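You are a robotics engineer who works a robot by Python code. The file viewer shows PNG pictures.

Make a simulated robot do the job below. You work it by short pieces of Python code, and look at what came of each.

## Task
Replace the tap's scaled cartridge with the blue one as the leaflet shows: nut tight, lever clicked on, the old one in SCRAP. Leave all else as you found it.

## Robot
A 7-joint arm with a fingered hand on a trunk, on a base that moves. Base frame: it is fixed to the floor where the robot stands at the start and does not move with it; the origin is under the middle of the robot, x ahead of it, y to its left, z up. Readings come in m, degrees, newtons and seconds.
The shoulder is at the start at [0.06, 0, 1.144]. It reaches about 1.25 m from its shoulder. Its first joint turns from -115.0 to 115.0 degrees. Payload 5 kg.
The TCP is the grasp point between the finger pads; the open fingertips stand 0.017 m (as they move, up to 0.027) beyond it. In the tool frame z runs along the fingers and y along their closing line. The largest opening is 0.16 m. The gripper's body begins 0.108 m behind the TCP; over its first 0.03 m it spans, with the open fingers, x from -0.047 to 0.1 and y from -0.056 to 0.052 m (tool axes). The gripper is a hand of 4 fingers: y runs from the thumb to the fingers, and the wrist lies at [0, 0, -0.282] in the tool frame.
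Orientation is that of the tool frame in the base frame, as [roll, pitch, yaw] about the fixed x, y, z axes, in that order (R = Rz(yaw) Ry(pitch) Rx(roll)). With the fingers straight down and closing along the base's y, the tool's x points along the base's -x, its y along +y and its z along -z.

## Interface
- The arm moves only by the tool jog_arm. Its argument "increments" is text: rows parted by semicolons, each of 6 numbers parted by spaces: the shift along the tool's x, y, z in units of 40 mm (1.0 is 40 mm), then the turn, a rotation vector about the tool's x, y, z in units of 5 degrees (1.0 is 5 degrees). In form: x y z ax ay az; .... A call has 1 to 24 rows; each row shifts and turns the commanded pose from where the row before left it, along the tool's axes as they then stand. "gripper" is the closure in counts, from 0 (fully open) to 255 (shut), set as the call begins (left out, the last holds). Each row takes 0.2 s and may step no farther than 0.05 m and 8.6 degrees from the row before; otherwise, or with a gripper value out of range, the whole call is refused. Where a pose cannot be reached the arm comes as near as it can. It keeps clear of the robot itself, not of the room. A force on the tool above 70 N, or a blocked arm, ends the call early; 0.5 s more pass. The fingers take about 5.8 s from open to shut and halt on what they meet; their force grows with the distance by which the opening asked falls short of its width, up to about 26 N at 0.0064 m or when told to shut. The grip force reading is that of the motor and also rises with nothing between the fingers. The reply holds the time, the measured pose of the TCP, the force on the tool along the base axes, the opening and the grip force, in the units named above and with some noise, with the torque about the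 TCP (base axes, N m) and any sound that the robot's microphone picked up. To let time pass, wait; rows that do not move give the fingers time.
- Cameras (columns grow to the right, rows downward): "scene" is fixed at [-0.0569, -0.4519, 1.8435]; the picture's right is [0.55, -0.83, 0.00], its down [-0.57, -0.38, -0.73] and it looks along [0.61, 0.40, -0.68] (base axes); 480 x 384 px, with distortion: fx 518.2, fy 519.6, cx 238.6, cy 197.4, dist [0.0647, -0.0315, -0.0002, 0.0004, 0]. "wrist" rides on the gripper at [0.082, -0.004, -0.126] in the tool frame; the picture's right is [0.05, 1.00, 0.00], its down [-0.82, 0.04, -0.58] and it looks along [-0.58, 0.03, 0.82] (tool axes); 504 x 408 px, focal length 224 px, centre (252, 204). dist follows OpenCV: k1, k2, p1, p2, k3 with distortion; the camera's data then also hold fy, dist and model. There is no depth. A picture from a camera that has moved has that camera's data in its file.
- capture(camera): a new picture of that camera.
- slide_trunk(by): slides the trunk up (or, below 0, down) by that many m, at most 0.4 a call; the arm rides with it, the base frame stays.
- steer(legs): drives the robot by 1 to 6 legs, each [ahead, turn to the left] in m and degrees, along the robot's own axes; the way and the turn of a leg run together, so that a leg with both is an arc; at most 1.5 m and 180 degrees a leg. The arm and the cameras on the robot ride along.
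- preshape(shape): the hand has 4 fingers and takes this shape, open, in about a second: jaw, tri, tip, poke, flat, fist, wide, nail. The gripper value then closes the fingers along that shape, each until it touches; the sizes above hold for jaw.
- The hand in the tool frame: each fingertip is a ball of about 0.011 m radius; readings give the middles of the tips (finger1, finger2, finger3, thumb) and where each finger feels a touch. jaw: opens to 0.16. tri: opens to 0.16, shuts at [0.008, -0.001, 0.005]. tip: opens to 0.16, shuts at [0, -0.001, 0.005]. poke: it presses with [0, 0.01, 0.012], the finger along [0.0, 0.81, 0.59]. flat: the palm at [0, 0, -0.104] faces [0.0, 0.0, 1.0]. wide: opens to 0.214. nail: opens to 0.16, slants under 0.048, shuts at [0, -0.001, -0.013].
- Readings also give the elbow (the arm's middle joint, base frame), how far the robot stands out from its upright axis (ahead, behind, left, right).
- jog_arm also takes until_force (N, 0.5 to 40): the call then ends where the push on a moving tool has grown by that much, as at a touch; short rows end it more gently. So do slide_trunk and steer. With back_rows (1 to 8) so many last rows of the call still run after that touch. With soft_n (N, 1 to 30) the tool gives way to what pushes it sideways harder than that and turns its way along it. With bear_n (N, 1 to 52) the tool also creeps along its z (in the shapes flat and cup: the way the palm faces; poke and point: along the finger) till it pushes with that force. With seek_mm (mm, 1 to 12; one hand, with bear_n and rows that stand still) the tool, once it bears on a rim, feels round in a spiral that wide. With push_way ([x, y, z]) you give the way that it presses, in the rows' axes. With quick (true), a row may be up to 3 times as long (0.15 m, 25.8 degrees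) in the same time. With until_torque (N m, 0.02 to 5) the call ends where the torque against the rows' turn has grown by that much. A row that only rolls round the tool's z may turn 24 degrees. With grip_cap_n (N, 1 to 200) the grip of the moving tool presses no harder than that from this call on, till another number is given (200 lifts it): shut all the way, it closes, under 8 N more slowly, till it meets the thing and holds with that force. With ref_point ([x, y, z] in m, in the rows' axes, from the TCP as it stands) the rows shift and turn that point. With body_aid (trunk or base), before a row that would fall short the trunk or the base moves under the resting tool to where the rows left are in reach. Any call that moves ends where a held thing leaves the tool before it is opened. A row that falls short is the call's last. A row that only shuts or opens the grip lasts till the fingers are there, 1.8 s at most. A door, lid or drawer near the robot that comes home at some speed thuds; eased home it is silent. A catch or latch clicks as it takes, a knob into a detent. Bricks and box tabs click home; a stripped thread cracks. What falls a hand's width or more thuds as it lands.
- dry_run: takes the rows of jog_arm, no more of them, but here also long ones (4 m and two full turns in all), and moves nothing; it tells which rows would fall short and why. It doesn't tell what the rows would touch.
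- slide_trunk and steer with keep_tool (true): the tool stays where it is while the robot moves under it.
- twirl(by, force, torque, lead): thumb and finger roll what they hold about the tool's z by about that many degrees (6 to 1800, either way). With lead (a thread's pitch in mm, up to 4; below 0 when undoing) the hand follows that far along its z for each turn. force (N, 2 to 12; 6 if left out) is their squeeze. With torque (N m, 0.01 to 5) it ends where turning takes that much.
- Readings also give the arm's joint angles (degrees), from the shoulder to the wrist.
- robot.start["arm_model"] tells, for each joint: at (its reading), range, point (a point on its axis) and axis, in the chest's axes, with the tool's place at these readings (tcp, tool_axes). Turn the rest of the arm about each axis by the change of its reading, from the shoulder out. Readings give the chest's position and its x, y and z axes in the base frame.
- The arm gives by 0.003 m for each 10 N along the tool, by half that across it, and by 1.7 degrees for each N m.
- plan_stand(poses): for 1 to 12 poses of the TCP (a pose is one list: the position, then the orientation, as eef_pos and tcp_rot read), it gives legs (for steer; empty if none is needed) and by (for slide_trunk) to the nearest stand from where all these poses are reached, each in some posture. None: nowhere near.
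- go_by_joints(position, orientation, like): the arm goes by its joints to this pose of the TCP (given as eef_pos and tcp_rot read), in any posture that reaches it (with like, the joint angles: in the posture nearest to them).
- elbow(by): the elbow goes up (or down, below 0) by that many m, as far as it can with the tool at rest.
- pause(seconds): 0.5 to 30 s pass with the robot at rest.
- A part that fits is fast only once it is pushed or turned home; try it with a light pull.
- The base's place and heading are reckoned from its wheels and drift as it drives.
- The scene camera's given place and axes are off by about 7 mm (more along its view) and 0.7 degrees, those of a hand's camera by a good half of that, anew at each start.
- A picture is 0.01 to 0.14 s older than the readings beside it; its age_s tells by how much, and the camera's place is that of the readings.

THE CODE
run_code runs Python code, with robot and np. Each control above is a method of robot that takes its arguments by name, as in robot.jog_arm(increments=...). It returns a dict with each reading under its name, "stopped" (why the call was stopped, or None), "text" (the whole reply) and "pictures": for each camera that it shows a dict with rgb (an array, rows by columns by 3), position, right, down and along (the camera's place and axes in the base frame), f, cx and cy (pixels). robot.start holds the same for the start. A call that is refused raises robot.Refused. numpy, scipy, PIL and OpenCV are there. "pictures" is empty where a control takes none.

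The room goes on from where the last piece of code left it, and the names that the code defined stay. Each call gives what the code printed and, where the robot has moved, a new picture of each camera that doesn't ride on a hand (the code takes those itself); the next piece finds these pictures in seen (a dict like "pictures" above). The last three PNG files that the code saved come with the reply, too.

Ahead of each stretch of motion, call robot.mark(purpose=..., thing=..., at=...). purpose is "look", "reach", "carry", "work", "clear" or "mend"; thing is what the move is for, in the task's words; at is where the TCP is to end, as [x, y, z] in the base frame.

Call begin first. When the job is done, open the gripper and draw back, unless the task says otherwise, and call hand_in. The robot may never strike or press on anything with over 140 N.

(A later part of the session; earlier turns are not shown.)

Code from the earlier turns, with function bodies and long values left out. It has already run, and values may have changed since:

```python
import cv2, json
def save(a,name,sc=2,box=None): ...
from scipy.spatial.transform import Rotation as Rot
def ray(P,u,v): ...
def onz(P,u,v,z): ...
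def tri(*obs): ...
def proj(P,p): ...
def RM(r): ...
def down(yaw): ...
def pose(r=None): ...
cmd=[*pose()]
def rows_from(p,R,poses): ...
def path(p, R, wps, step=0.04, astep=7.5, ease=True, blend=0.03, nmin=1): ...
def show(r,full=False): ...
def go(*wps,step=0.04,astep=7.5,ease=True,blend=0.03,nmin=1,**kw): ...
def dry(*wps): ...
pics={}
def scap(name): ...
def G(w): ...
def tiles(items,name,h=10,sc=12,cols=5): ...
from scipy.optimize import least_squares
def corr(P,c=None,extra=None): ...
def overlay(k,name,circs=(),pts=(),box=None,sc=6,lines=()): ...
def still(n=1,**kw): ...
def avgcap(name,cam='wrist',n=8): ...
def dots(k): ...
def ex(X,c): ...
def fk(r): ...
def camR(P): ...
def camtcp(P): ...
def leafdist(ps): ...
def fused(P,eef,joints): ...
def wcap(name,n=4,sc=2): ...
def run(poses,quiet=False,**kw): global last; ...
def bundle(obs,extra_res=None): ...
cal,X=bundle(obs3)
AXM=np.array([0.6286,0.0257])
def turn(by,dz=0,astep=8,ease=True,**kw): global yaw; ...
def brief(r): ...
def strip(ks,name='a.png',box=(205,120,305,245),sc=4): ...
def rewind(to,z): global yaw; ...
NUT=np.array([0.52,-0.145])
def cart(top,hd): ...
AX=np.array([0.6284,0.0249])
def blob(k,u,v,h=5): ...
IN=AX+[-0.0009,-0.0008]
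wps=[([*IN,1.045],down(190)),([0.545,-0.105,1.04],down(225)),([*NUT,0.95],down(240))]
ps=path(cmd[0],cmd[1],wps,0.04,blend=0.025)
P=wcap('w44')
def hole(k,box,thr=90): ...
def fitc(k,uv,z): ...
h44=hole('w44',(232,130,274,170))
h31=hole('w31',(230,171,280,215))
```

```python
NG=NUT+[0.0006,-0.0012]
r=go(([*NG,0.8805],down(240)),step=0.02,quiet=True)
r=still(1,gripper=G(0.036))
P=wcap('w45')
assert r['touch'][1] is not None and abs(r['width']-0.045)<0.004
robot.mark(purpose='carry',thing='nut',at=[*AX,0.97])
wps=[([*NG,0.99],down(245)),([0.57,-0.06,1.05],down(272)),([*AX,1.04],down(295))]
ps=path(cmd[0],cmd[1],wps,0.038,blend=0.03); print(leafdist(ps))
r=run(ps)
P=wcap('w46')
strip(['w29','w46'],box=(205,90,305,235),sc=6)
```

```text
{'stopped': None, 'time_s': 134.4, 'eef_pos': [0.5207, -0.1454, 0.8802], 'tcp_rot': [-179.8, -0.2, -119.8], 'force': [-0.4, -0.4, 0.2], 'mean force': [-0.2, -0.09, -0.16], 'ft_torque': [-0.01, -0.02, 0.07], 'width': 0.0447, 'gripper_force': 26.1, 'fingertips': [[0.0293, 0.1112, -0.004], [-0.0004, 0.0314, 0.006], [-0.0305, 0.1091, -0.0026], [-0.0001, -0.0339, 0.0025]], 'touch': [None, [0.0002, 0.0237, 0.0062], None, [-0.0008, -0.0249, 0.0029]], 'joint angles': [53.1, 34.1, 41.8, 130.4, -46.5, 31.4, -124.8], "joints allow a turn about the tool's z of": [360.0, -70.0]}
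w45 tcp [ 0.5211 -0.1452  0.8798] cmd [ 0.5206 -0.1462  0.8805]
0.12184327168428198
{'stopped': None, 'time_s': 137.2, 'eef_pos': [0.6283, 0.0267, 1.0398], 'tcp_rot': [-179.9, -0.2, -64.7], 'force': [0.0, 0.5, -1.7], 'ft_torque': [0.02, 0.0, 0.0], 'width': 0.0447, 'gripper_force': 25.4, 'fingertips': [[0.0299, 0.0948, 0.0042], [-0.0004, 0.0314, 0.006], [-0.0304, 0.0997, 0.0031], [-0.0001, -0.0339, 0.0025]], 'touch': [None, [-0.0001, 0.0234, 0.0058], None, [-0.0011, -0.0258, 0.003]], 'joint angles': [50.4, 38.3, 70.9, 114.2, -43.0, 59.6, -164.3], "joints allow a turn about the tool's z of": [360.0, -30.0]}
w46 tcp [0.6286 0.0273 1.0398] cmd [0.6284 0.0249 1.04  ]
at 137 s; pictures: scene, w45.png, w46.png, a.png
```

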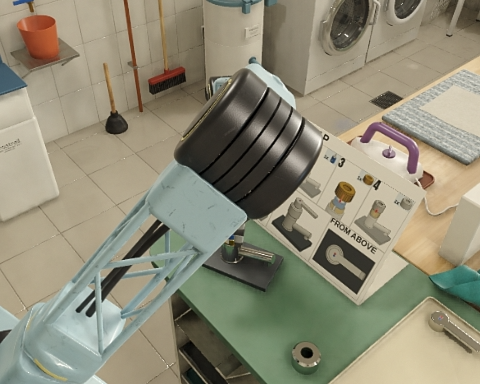

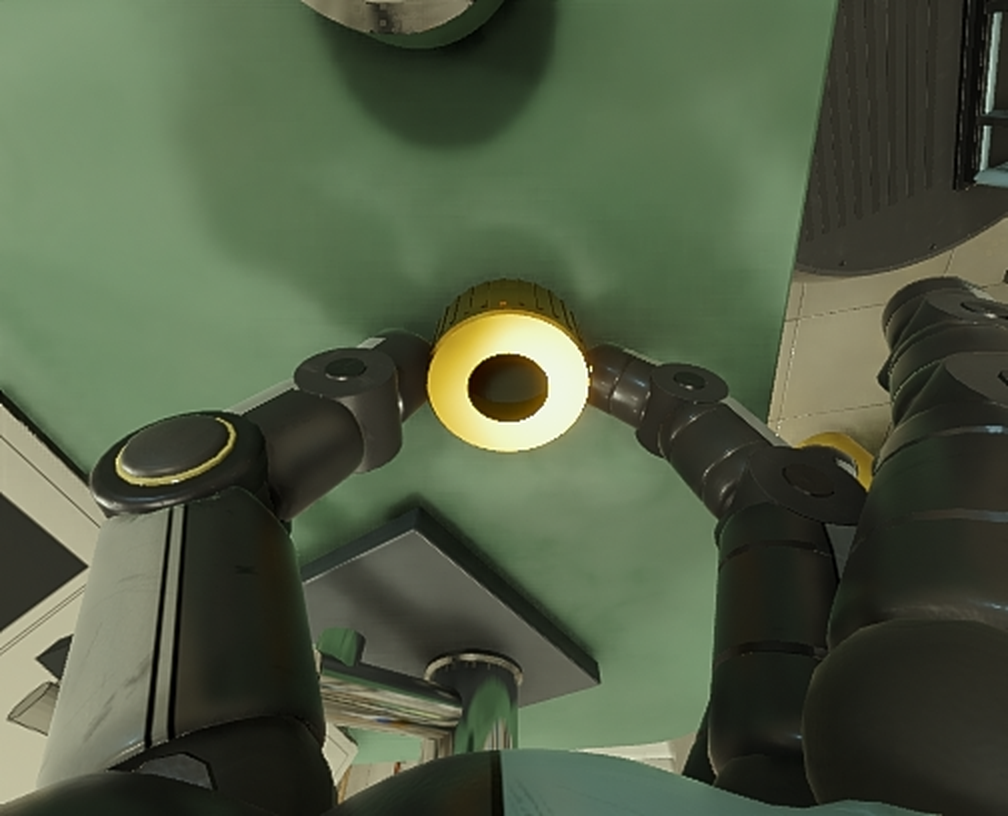

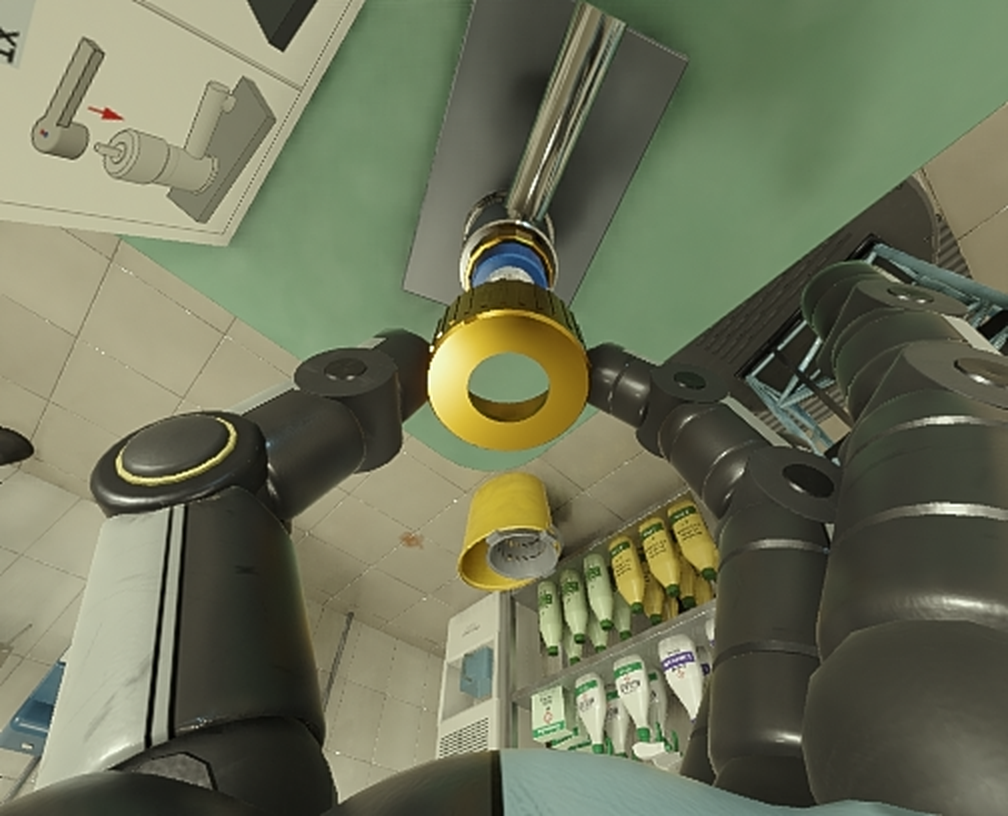

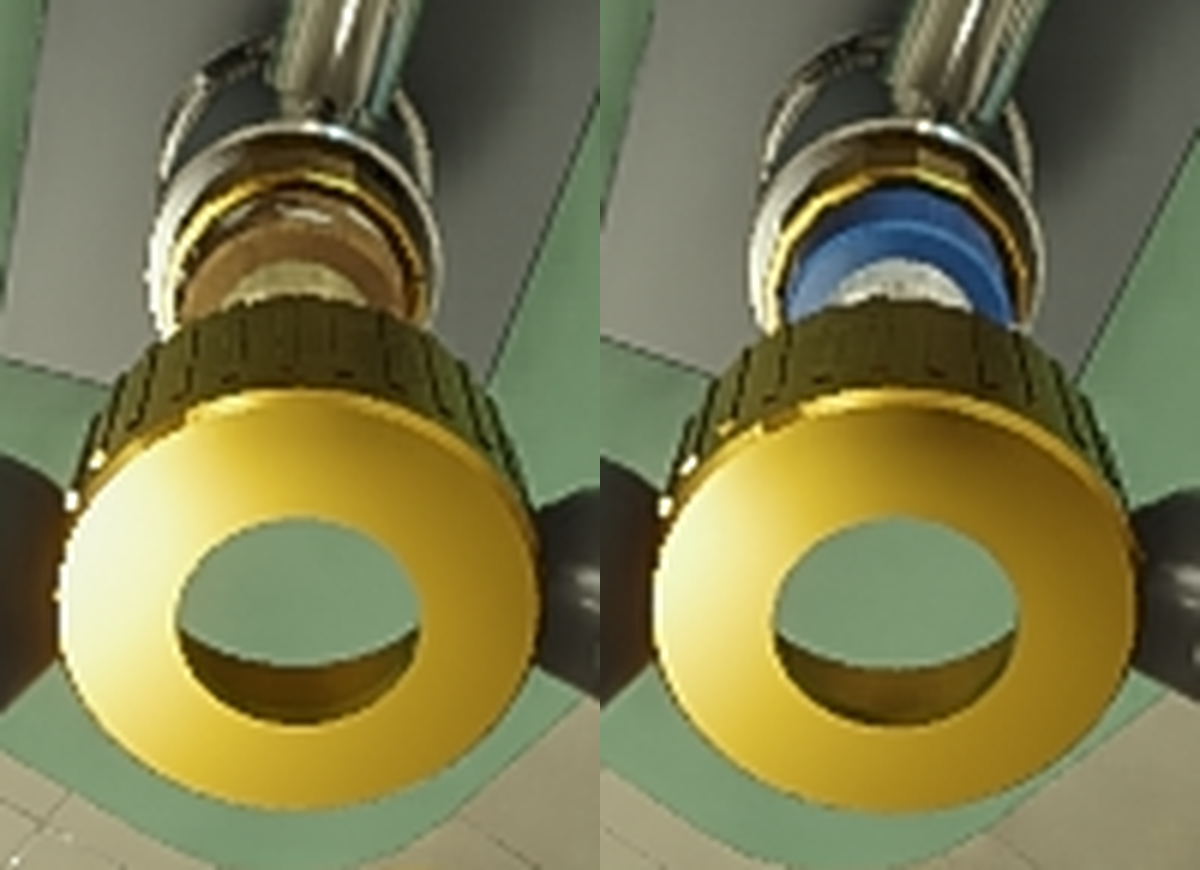

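```python
NA=AX+[-0.0006,-0.0005]
r=go(([*NA,0.99],down(295)),step=0.014,quiet=True); yaw=295.; brief(r)
r=go(([*NA,0.961],down(295)),step=0.0025,ease=False,until_force=4,quiet=True); brief(r)
P=wcap('w47')
strip(['w27','w28','w47'])
```

```text
yaw 295.0 cmd [0.6278 0.0244 0.99  ] {'time_s': 138.6, 'eef_pos': [0.6269, 0.026, 0.9903], 'tcp_rot': [-179.9, -0.2, -64.7], 'force': [-0.1, 0.1, -0.5], 'ft_torque': [0.01, 0.01, 0.0], 'width': 0.0447, 'gripper_force': 26.3, 'touch': [None, [0.0022, 0.0237, 0.0053], None, [-0.001, -0.0245, 0.0027]], 'joint angles': [47.5, 41.0, 66.3, 116.2, -47.1, 55.3, -161.3]} tips [-0.0004, 0.0314, 0.006] [-0.0001, -0.0339, 0.0025]
yaw 295.0 cmd [0.6278 0.0244 0.9685] {'time_s': 141.3, 'eef_pos': [0.6286, 0.0266, 0.9685], 'tcp_rot': [-179.9, -0.2, -64.7], 'force': [0.2, 0.4, 1.2], 'ft_torque': [0.01, 0.02, -0.02], 'width': 0.0447, 'gripper_force': 26.0, 'touch': [None, [0.0005, 0.0238, 0.0067], None, [-0.0011, -0.0245, 0.0033]], 'stopped': "stopped in row 11: the force on the tool changed by as much as was asked; the commanded pose now lies on the row's line, as far along as the tool got", 'joint angles': [45.9, 42.3, 64.1, 116.8, -49.1, 53.5, -159.9]} tips [-0.0004, 0.0314, 0.006] [-0.0001, -0.0352, 0.0029]
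w47 tcp [0.6287 0.0267 0.9678] cmd [0.6278 0.0244 0.9685]
at 141 s; pictures: scene, w47.png, a.png
```

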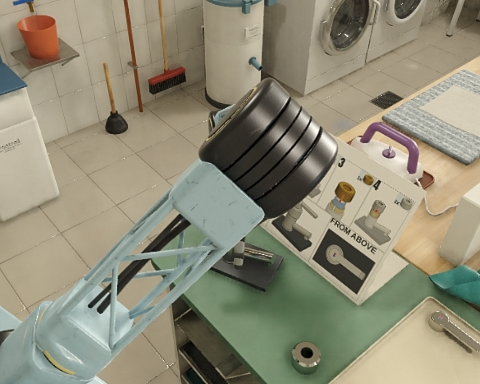

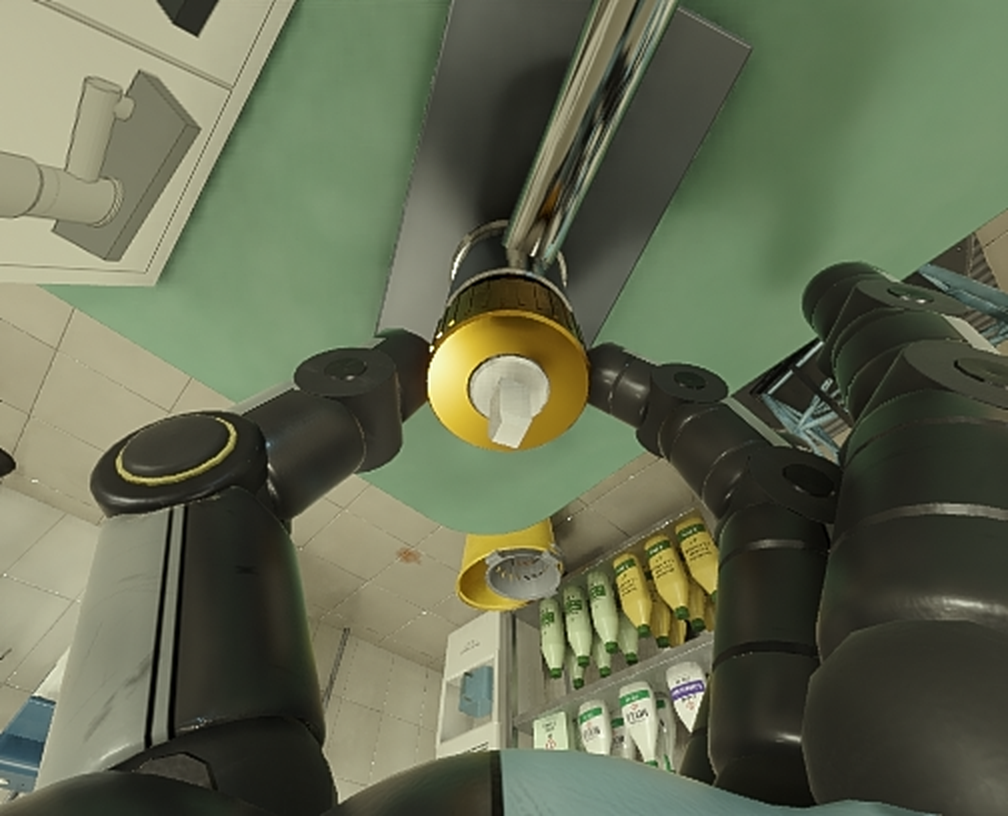

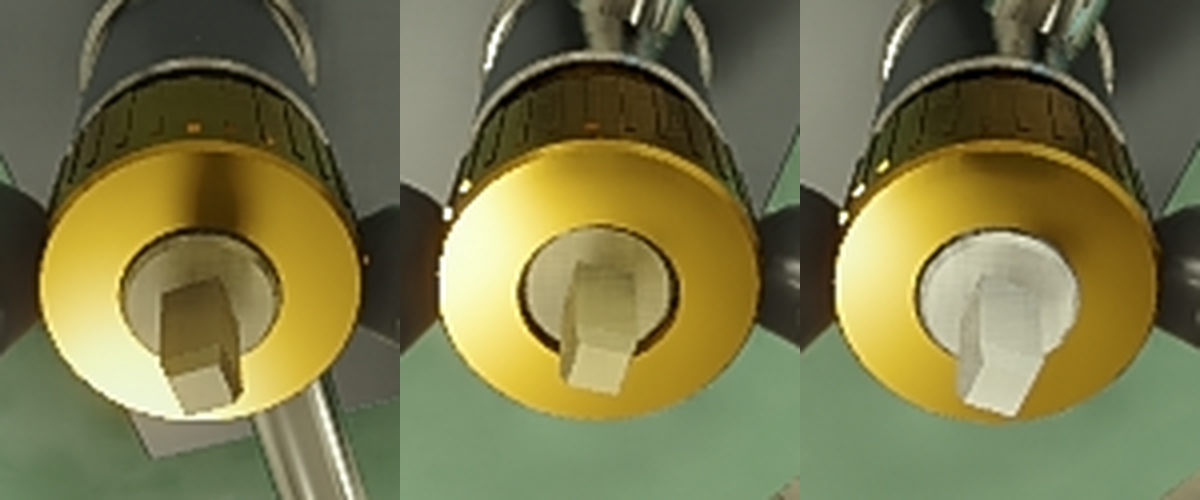

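```python
robot.mark(purpose='work',thing='nut',at=[*AX,0.962])
cmd[0][2]=0.968; tin=0
r=turn(-120,-0.0015,astep=14,until_torque=0.4); tin=295-yaw
P=wcap('w48')
if not r['stopped'] and np.linalg.norm(r['force'])<12:
    r=turn(-255,-0.001,astep=20,until_torque=0.4); tin=295-yaw
P=wcap('w49'); print(tin)
strip(['w47','w48','w49'])
```

```text
yaw 175.0 cmd [0.6278 0.0244 0.9665] {'time_s': 143.7, 'eef_pos': [0.6303, 0.0251, 0.967], 'tcp_rot': [-180.0, 0.0, 175.1], 'force': [4.9, 0.3, 2.3], 'ft_torque': [0.02, -0.05, 0.05], 'width': 0.0447, 'gripper_force': 26.2, 'touch': [None, [0.0002, 0.0251, 0.0058], None, [-0.0013, -0.0246, 0.0027]], 'joint angles': [27.2, 29.1, 36.5, 116.7, -25.6, 42.1, -59.8]} tips [-0.0004, 0.0314, 0.006] [0.0, -0.034, 0.003]
w48 tcp [0.6297 0.025  0.9664] cmd [0.6278 0.0244 0.9665]
yaw -80.0 cmd [0.6278 0.0244 0.9655] {'time_s': 146.9, 'eef_pos': [0.6281, 0.0258, 0.9657], 'tcp_rot': [180.0, -0.3, -80.4], 'force': [2.6, 1.6, 2.8], 'ft_torque': [-0.01, 0.06, 0.05], 'width': 0.0447, 'gripper_force': 26.0, 'touch': [None, [0.0004, 0.0246, 0.0062], None, [-0.0014, -0.0253, 0.0036]], 'joint angles': [-24.1, 26.7, -25.9, 116.8, 17.3, 40.0, 157.7]} tips [-0.0004, 0.0314, 0.006] [0.0, -0.034, 0.003]
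w49 tcp [0.6294 0.0259 0.9657] cmd [0.6278 0.0244 0.9655]
375.0
at 147 s; pictures: scene, w48.png, w49.png, a.png
```

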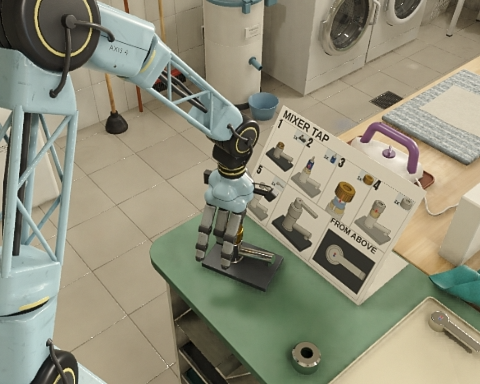

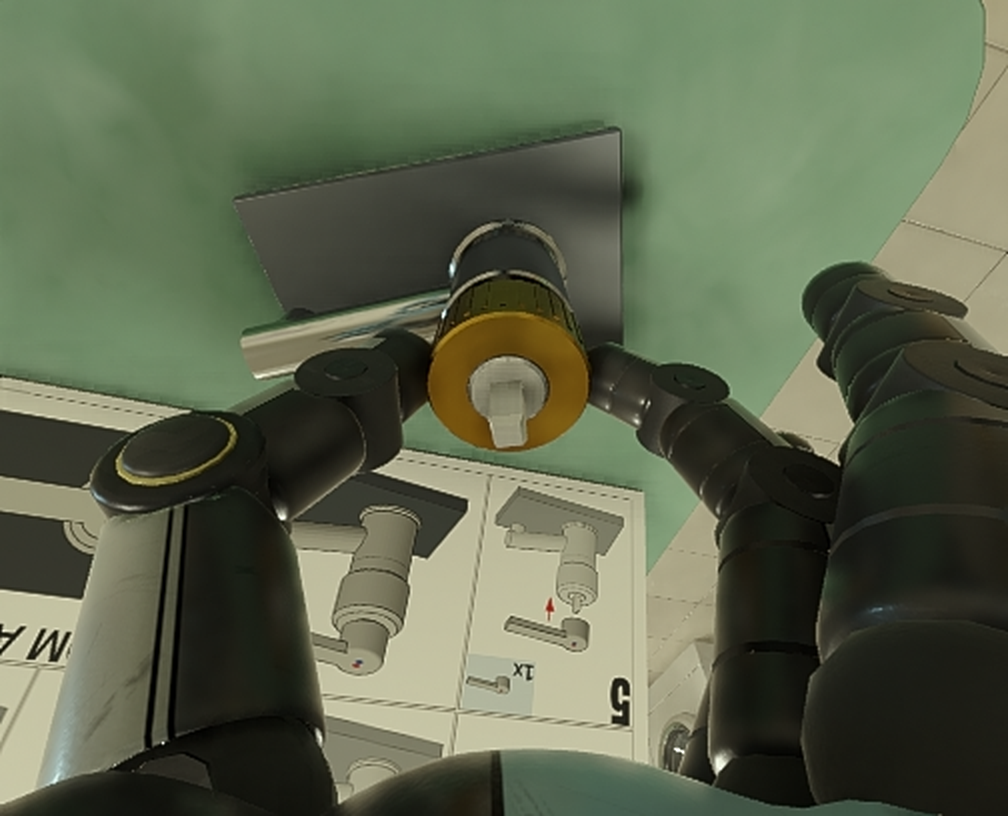

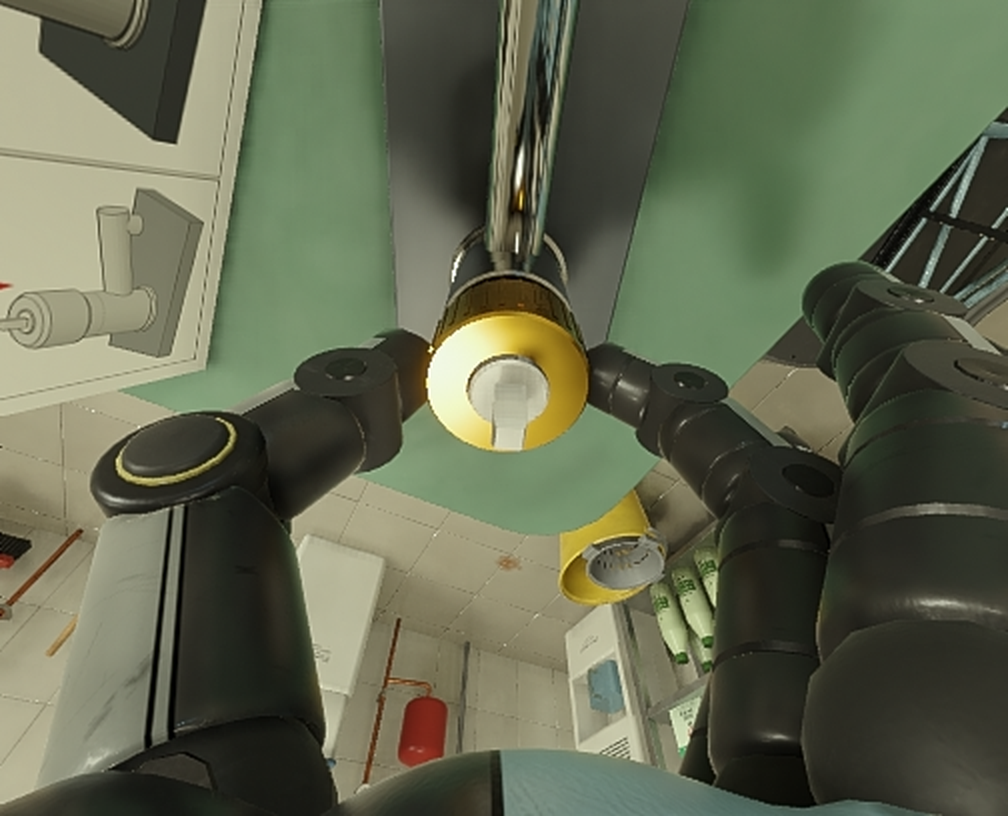

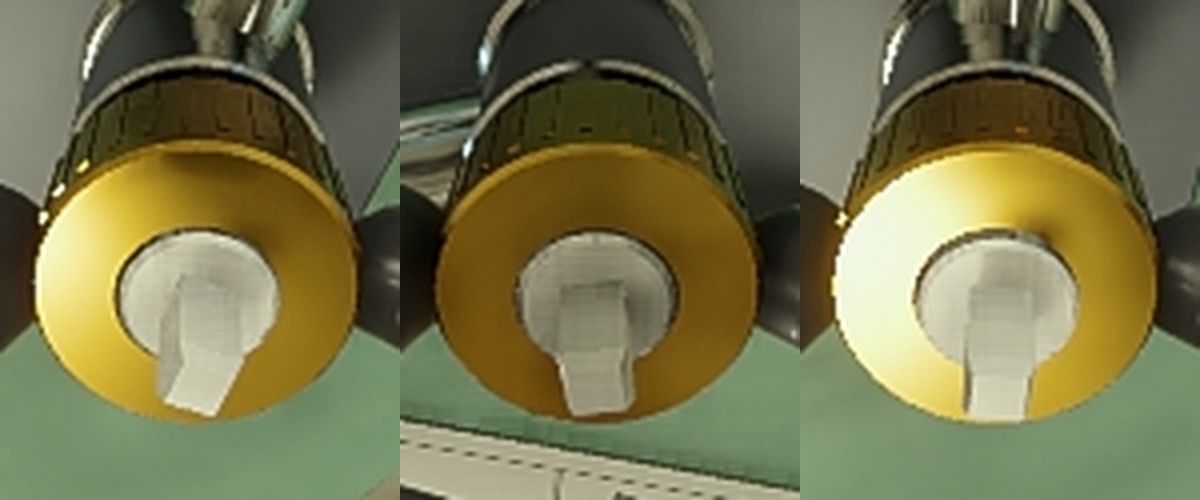

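```python
AX=np.array([0.6282,0.0247])
r=still(1,gripper=G(0.060),quiet=True)
r=rewind(295,0.9652); assert not r['stopped']
r=still(1,gripper=G(0.036),quiet=True); brief(r)
r=turn(-375,-0.0017,astep=20,until_torque=0.3); tin+=295-yaw
P=wcap('w50'); print(tin)
strip(['w22','w49','w50'])
```

```text
yaw 295.0 cmd [0.6282 0.0247 0.9652] {'time_s': 153.2, 'eef_pos': [0.628, 0.0252, 0.9652], 'tcp_rot': [179.9, -0.3, -64.9], 'force': [0.2, -0.4, 0.5], 'ft_torque': [-0.04, 0.02, 0.01], 'width': 0.0613, 'gripper_force': 0.0, 'joint angles': [45.3, 42.0, 63.0, 116.9, -48.9, 52.8, -160.1]} tips [0.0003, 0.0408, 0.0065] [-0.0002, -0.0429, 0.0042]
yaw 295.0 cmd [0.6282 0.0247 0.9652] {'time_s': 154.5, 'eef_pos': [0.6276, 0.0247, 0.9625], 'tcp_rot': [179.9, -0.3, -65.0], 'force': [1.2, 0.6, 0.7], 'mean force': [0.54, 0.0, -0.02], 'ft_torque': [-0.02, 0.04, 0.02], 'width': 0.0457, 'gripper_force': 25.9, 'touch': [None, [-0.0003, 0.0239, 0.0049], None, [0.0003, -0.0245, 0.002]], 'joint angles': [45.2, 42.0, 62.9, 116.9, -48.9, 52.8, -160.0]} tips [0.0001, 0.0315, 0.0046] [-0.0001, -0.0347, 0.0033]
yaw -80.0 cmd [0.6282 0.0247 0.9635] {'time_s': 158.9, 'eef_pos': [0.6275, 0.026, 0.9622], 'tcp_rot': [179.8, -0.1, -80.3], 'force': [3.6, 0.5, 0.0], 'ft_torque': [-0.02, 0.05, 0.05], 'width': 0.045, 'gripper_force': 26.0, 'touch': [None, [0.0003, 0.0235, 0.0061], None, [0.0003, -0.025, 0.0046]], 'joint angles': [-24.2, 27.2, -26.2, 116.7, 18.1, 40.1, 156.8]} tips [-0.0009, 0.0315, 0.0069] [0.0001, -0.0343, 0.0035]
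w50 tcp [0.6288 0.026  0.9623] cmd [0.6282 0.0247 0.9635]
750.0
at 159 s; pictures: scene, w50.png, a.png
```

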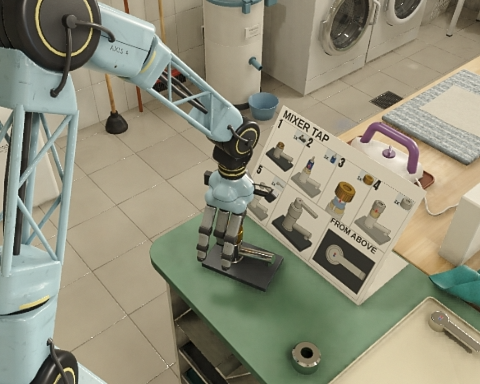

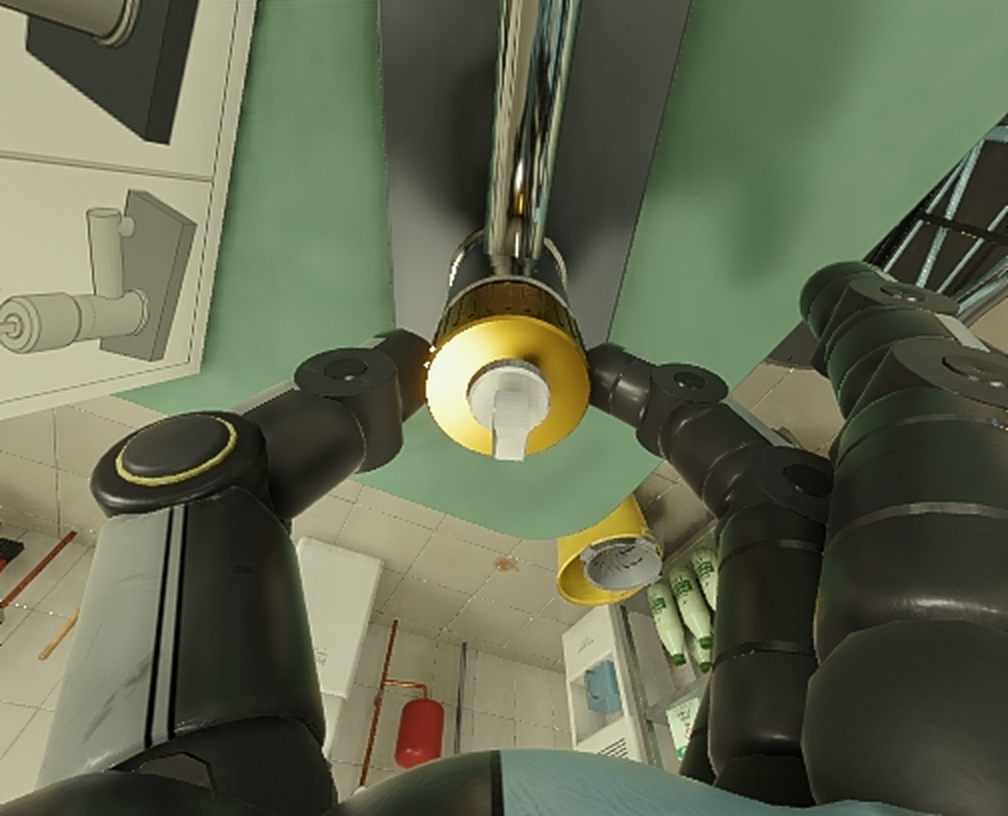

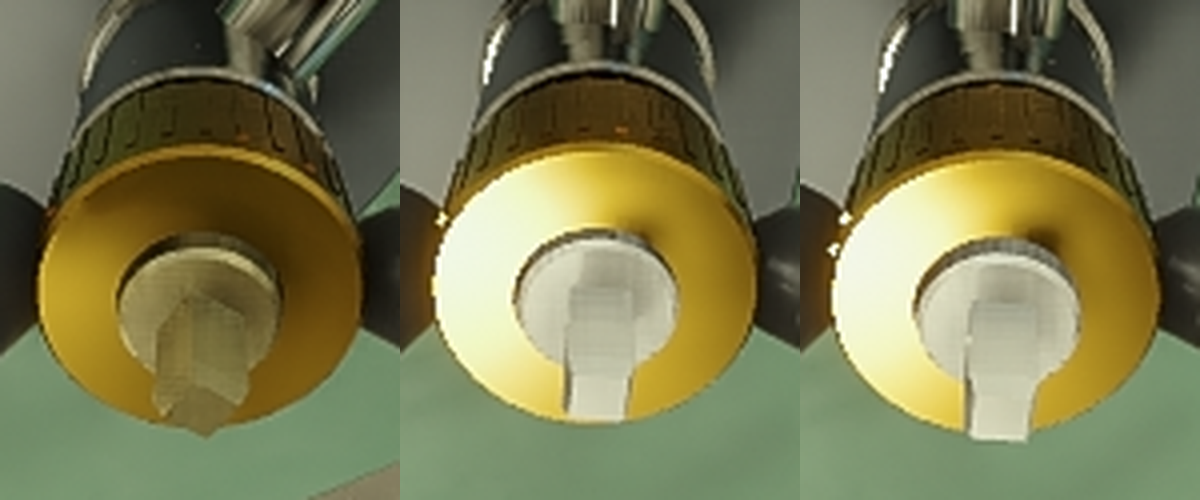

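```python
AX=np.array([0.6286,0.0248]); cmd[0][2]=0.9625
r=still(1,gripper=G(0.060),quiet=True)
r=rewind(308,0.9635); assert not r['stopped']
r=still(1,gripper=G(0.036),quiet=True); brief(r)
r=turn(-260,-0.0011,astep=18,until_torque=0.2)
if not r['stopped']:
    r=turn(-140,-0.0005,astep=6,ease=False,until_torque=0.2)
print(tin+308-yaw)
P=wcap('w51')
strip(['w17','w50','w51'])
```

```text
yaw 308.0 cmd [0.6286 0.0248 0.9635] {'time_s': 165.2, 'eef_pos': [0.6276, 0.0265, 0.9647], 'tcp_rot': [179.8, -0.2, -51.8], 'force': [-0.7, -0.2, -1.0], 'ft_torque': [0.0, 0.04, -0.03], 'width': 0.061, 'gripper_force': 0.0, 'joint angles': [47.4, 45.2, 67.1, 116.9, -52.6, 55.8, -170.3]} tips [0.0004, 0.0407, 0.0066] [0.0002, -0.0435, 0.0033]
yaw 308.0 cmd [0.6286 0.0248 0.9635] {'time_s': 166.5, 'eef_pos': [0.6276, 0.0265, 0.9642], 'tcp_rot': [179.7, -0.1, -51.9], 'force': [-0.1, 0.2, -0.1], 'mean force': [0.37, 0.05, -0.06], 'ft_torque': [-0.01, -0.01, -0.03], 'width': 0.0453, 'gripper_force': 26.4, 'touch': [None, [0.0006, 0.0241, 0.0052], None, [0.0002, -0.0245, 0.0034]], 'joint angles': [47.4, 45.2, 67.0, 116.9, -52.6, 55.8, -170.1]} tips [0.0004, 0.031, 0.0054] [0.0001, -0.0344, 0.0033]
yaw 48.0 cmd [0.6286 0.0248 0.9624] {'time_s': 170.1, 'eef_pos': [0.629, 0.0244, 0.963], 'tcp_rot': [179.6, -0.1, 47.9], 'force': [2.0, -3.4, 0.1], 'ft_torque': [-0.02, -0.03, 0.06], 'width': 0.0446, 'gripper_force': 25.7, 'touch': [None, [-0.0008, 0.0235, 0.0057], None, [0.0, -0.0254, 0.004]], 'joint angles': [3.3, 25.0, 7.1, 117.1, -5.2, 37.9, 49.3]} tips [0.0004, 0.031, 0.0054] [-0.0001, -0.0343, 0.0032]
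yaw -61.8 cmd [0.6279 0.027  0.9634] {'time_s': 174.5, 'eef_pos': [0.6279, 0.027, 0.9634], 'tcp_rot': [179.6, -0.2, -61.8], 'force': [-0.1, 0.2, -0.8], 'ft_torque': [-0.05, 0.02, 0.0], 'width': 0.0446, 'gripper_force': 26.5, 'touch': [None, [0.0002, 0.0243, 0.0063], None, [0.0006, -0.0247, 0.004]], 'stopped': 'stopped in row 20: the torque grew by the amount asked; the commanded pose is now the measured one', 'joint angles': [-19.0, 26.2, -19.6, 116.8, 13.0, 39.3, 142.9]} tips [0.0004, 0.031, 0.0054] [-0.0001, -0.0343, 0.0032]
1119.8
w51 tcp [0.6283 0.0267 0.9629] cmd [0.6279 0.027  0.9634]
at 175 s; pictures: scene, w51.png, a.png
```

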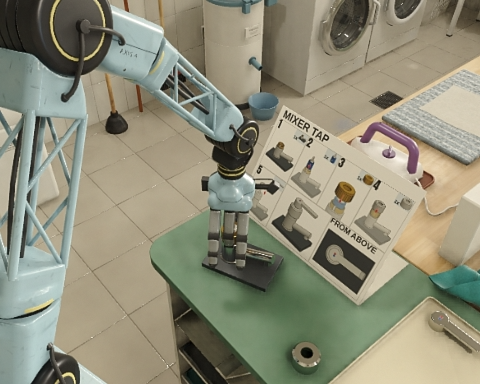

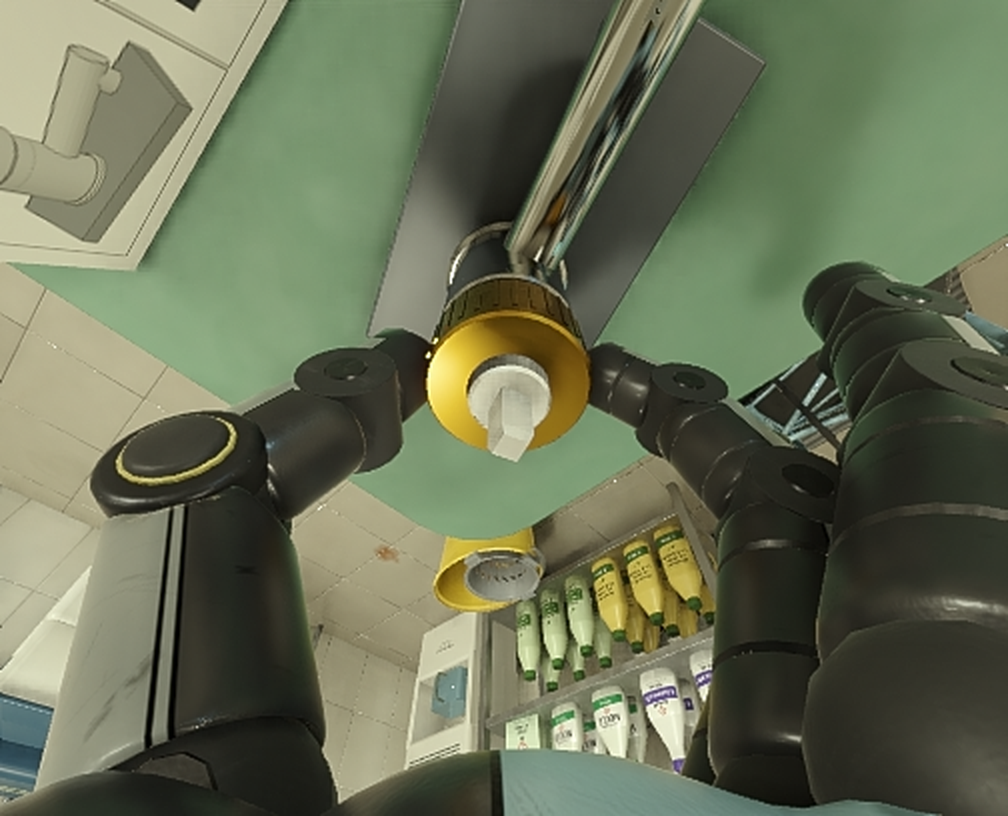

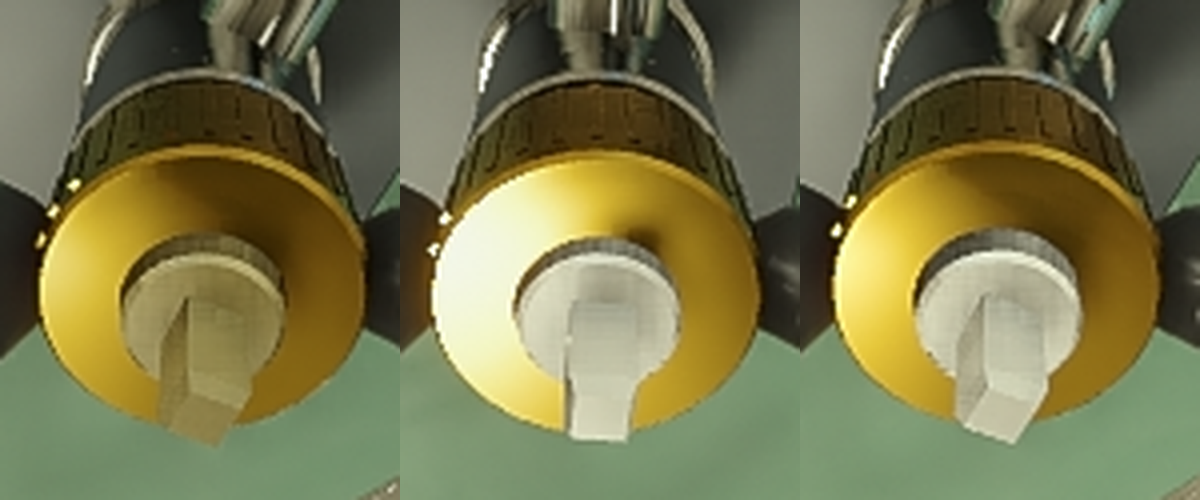

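```python
def rollz(by,n,**kw):
    global yaw
    R0=cmd[1]; p0=cmd[0].copy()
    r=run([(p0,R0*Rot.from_euler('z',by*(i+1)/n,degrees=True)) for i in range(n)],quiet=True,**kw)
    yaw=yaw+(r['tcp_rot'][2]-yaw+180)%360-180; brief(r); return r
r=rollz(10,8,until_torque=0.5)
P=wcap('w52')
strip(['w17','w51','w52'])
```

```text
yaw -68.7 cmd [0.6279 0.0272 0.9633] {'time_s': 177.6, 'eef_pos': [0.6279, 0.0272, 0.9633], 'tcp_rot': [179.7, -0.4, -68.7], 'force': [-0.6, -0.6, 0.8], 'ft_torque': [-0.03, -0.01, 0.32], 'width': 0.0446, 'gripper_force': 26.3, 'touch': [None, [-0.0001, 0.0239, 0.0056], None, [-0.0002, -0.0252, 0.0046]], 'stopped': 'stopped in row 8: the torque grew by the amount asked; the commanded pose is now the measured one', 'joint angles': [-20.7, 26.5, -21.5, 116.7, 14.2, 39.5, 148.8]} tips [0.0004, 0.031, 0.0054] [-0.0001, -0.0343, 0.0032]
w52 tcp [0.6285 0.0273 0.9627] cmd [0.6279 0.0272 0.9633]
at 178 s; pictures: scene, w52.png, a.png
```

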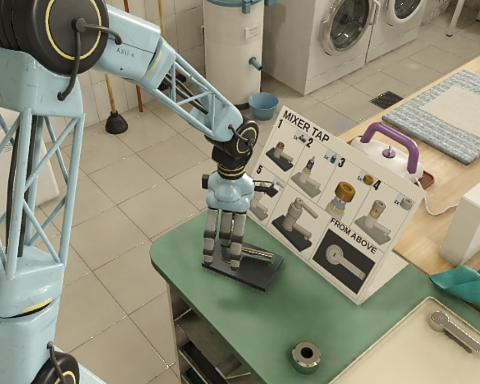

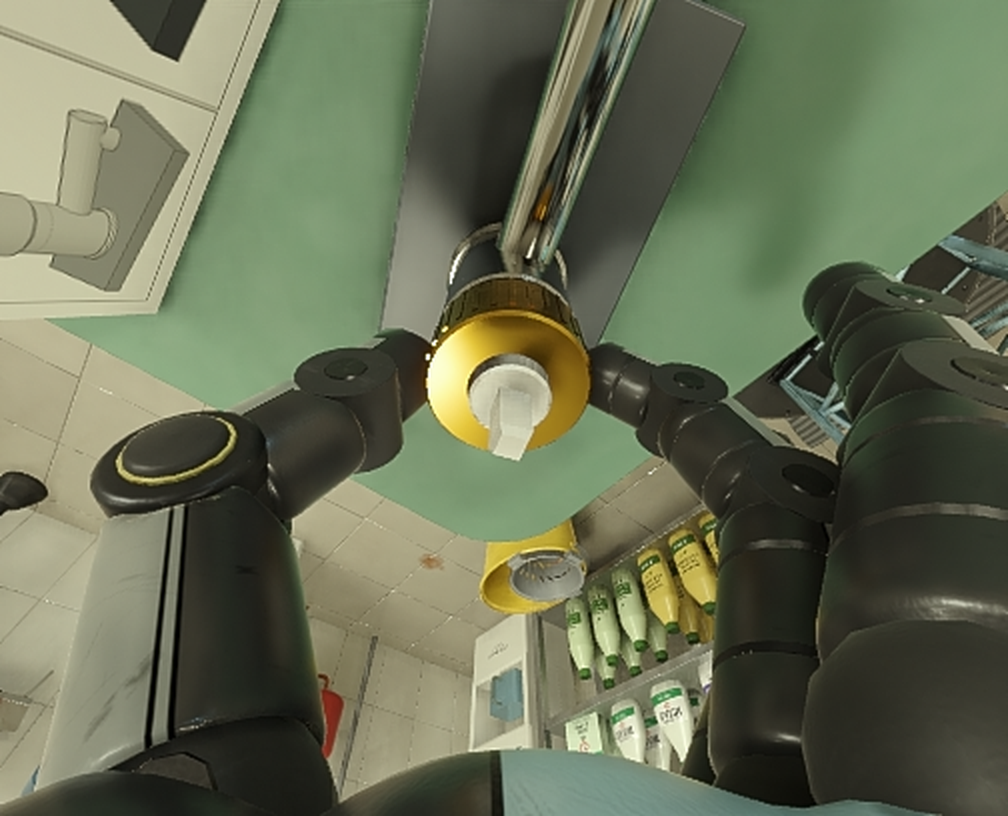

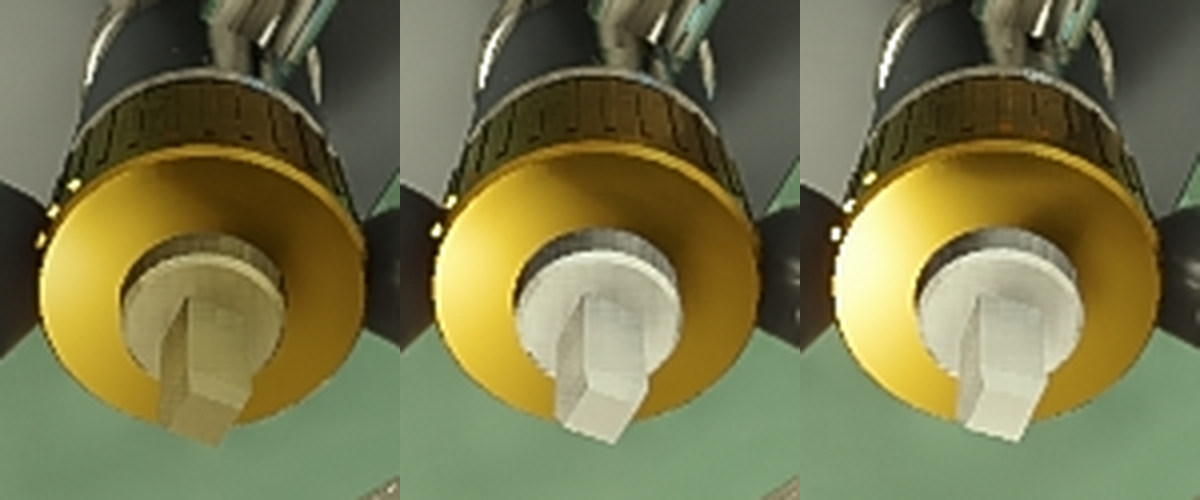

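```python
plate=[[X[k] for k in 'ABDCA']]
avgcap('s52','scene',4)
overlay('w52','a.png',lines=plate,sc=2); overlay('s52','b.png',lines=plate,box=(190,200,300,300),sc=8)
# knurl phase in the hand's frame
def knurl(k,z=0.958):
    C=corr(pics[k]); R=camtcp(pics[k])[1]; y=R.as_euler('xyz',degrees=True)[2]; a=np.radians(y+np.linspace(-45,45,540)); rows=[]
    for zz in np.linspace(0.944,0.968,60):
        q=proj(C,np.c_[AXM[0]+.025*np.cos(a),AXM[1]+0.0005+.025*np.sin(a),0*a+zz])-.5
        rows.append(cv2.remap(pics[k]['rgb'],q[None,:,0].astype(np.float32),q[None,:,1].astype(np.float32),cv2.INTER_CUBIC)[0])
    return np.array(rows)
save(np.clip(np.vstack([knurl(k) for k in('w17','w18','w51','w52')])*2.0,0,255),'c.png',2)
```

```text
cam sd [0. 0. 0.]
at 178 s; pictures: a.png, b.png, c.png
```

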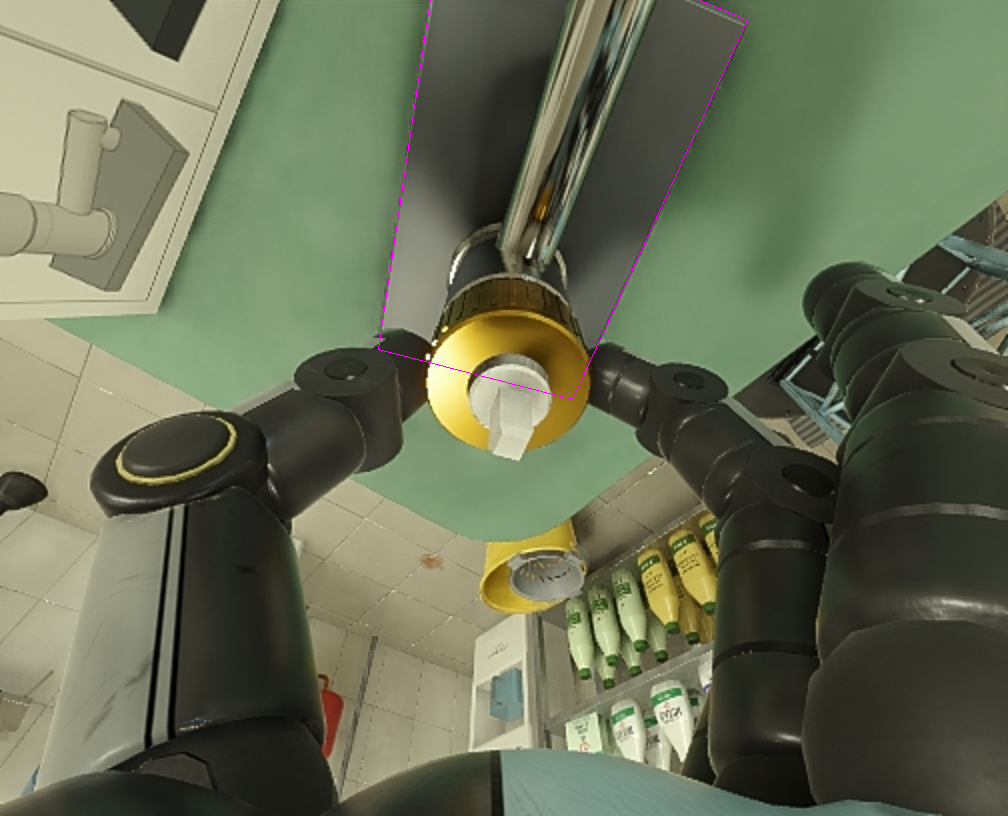

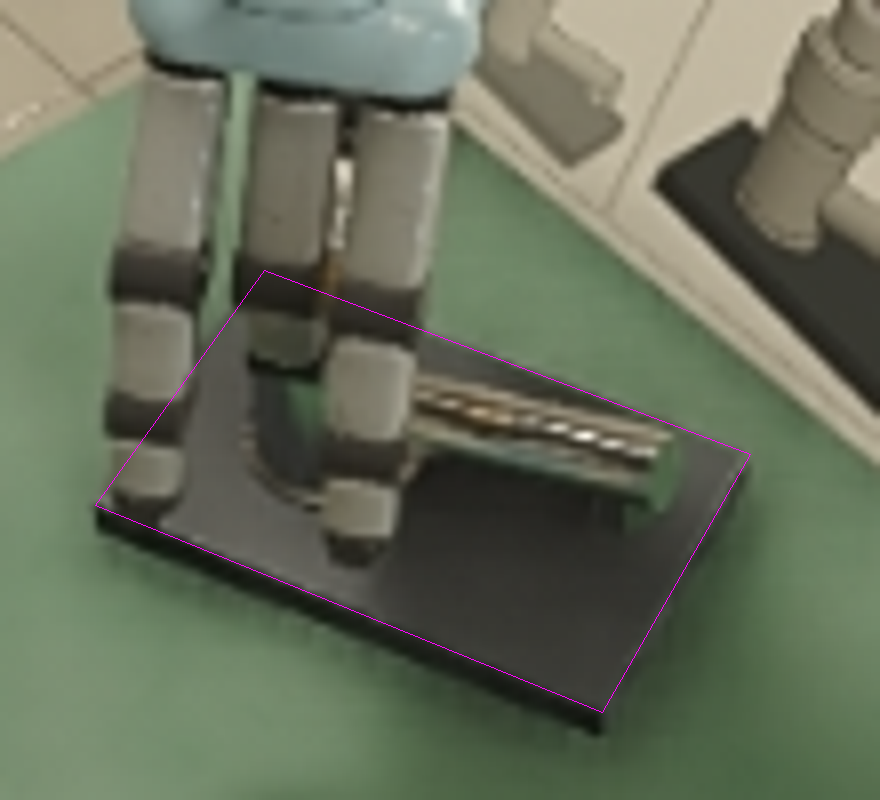

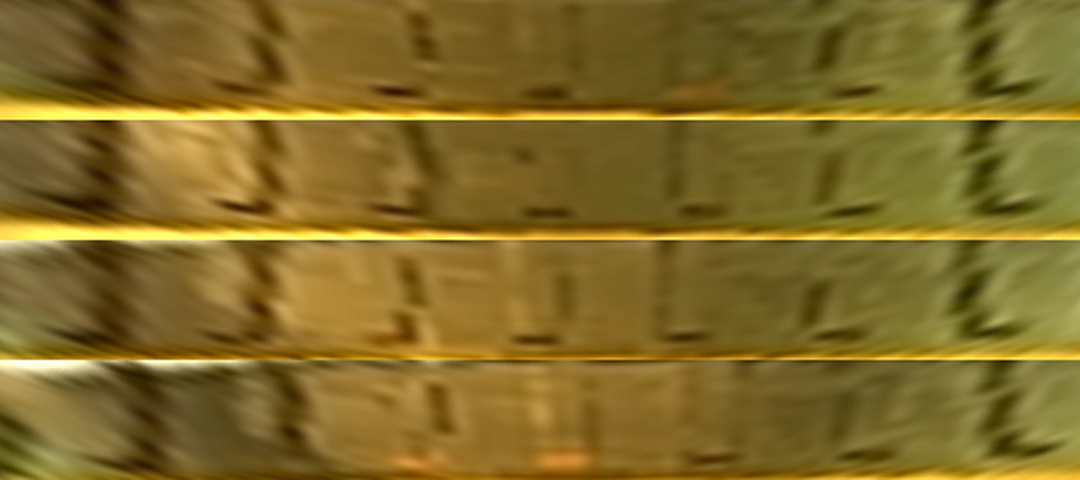

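```python
robot.mark(purpose='clear',thing='nut',at=[*AX,1.04])
r=still(1,gripper=G(0.064),quiet=True); brief(r)
P=wcap('w53')
save(np.clip(np.vstack([knurl(k) for k in('w17','w22','w23','w24','w26','w27','w47','w49','w50','w51','w52','w53')])*2.0,0,255),'c.png',1.5)
```

```text
yaw -68.7 cmd [0.6279 0.0272 0.9633] {'time_s': 179.3, 'eef_pos': [0.628, 0.0273, 0.9632], 'tcp_rot': [179.7, -0.3, -69.2], 'force': [-0.3, 0.5, 0.2], 'mean force': [-0.24, -0.22, 0.3], 'ft_torque': [-0.01, -0.02, 0.0], 'width': 0.0648, 'gripper_force': 0.1, 'joint angles': [-20.7, 26.5, -21.7, 116.7, 14.4, 39.5, 149.2]} tips [-0.0002, 0.0429, 0.0056] [0.0004, -0.0454, 0.0039]
w53 tcp [0.6283 0.0271 0.9629] cmd [0.6279 0.0272 0.9633]
at 179 s; pictures: scene, w53.png, c.png
```

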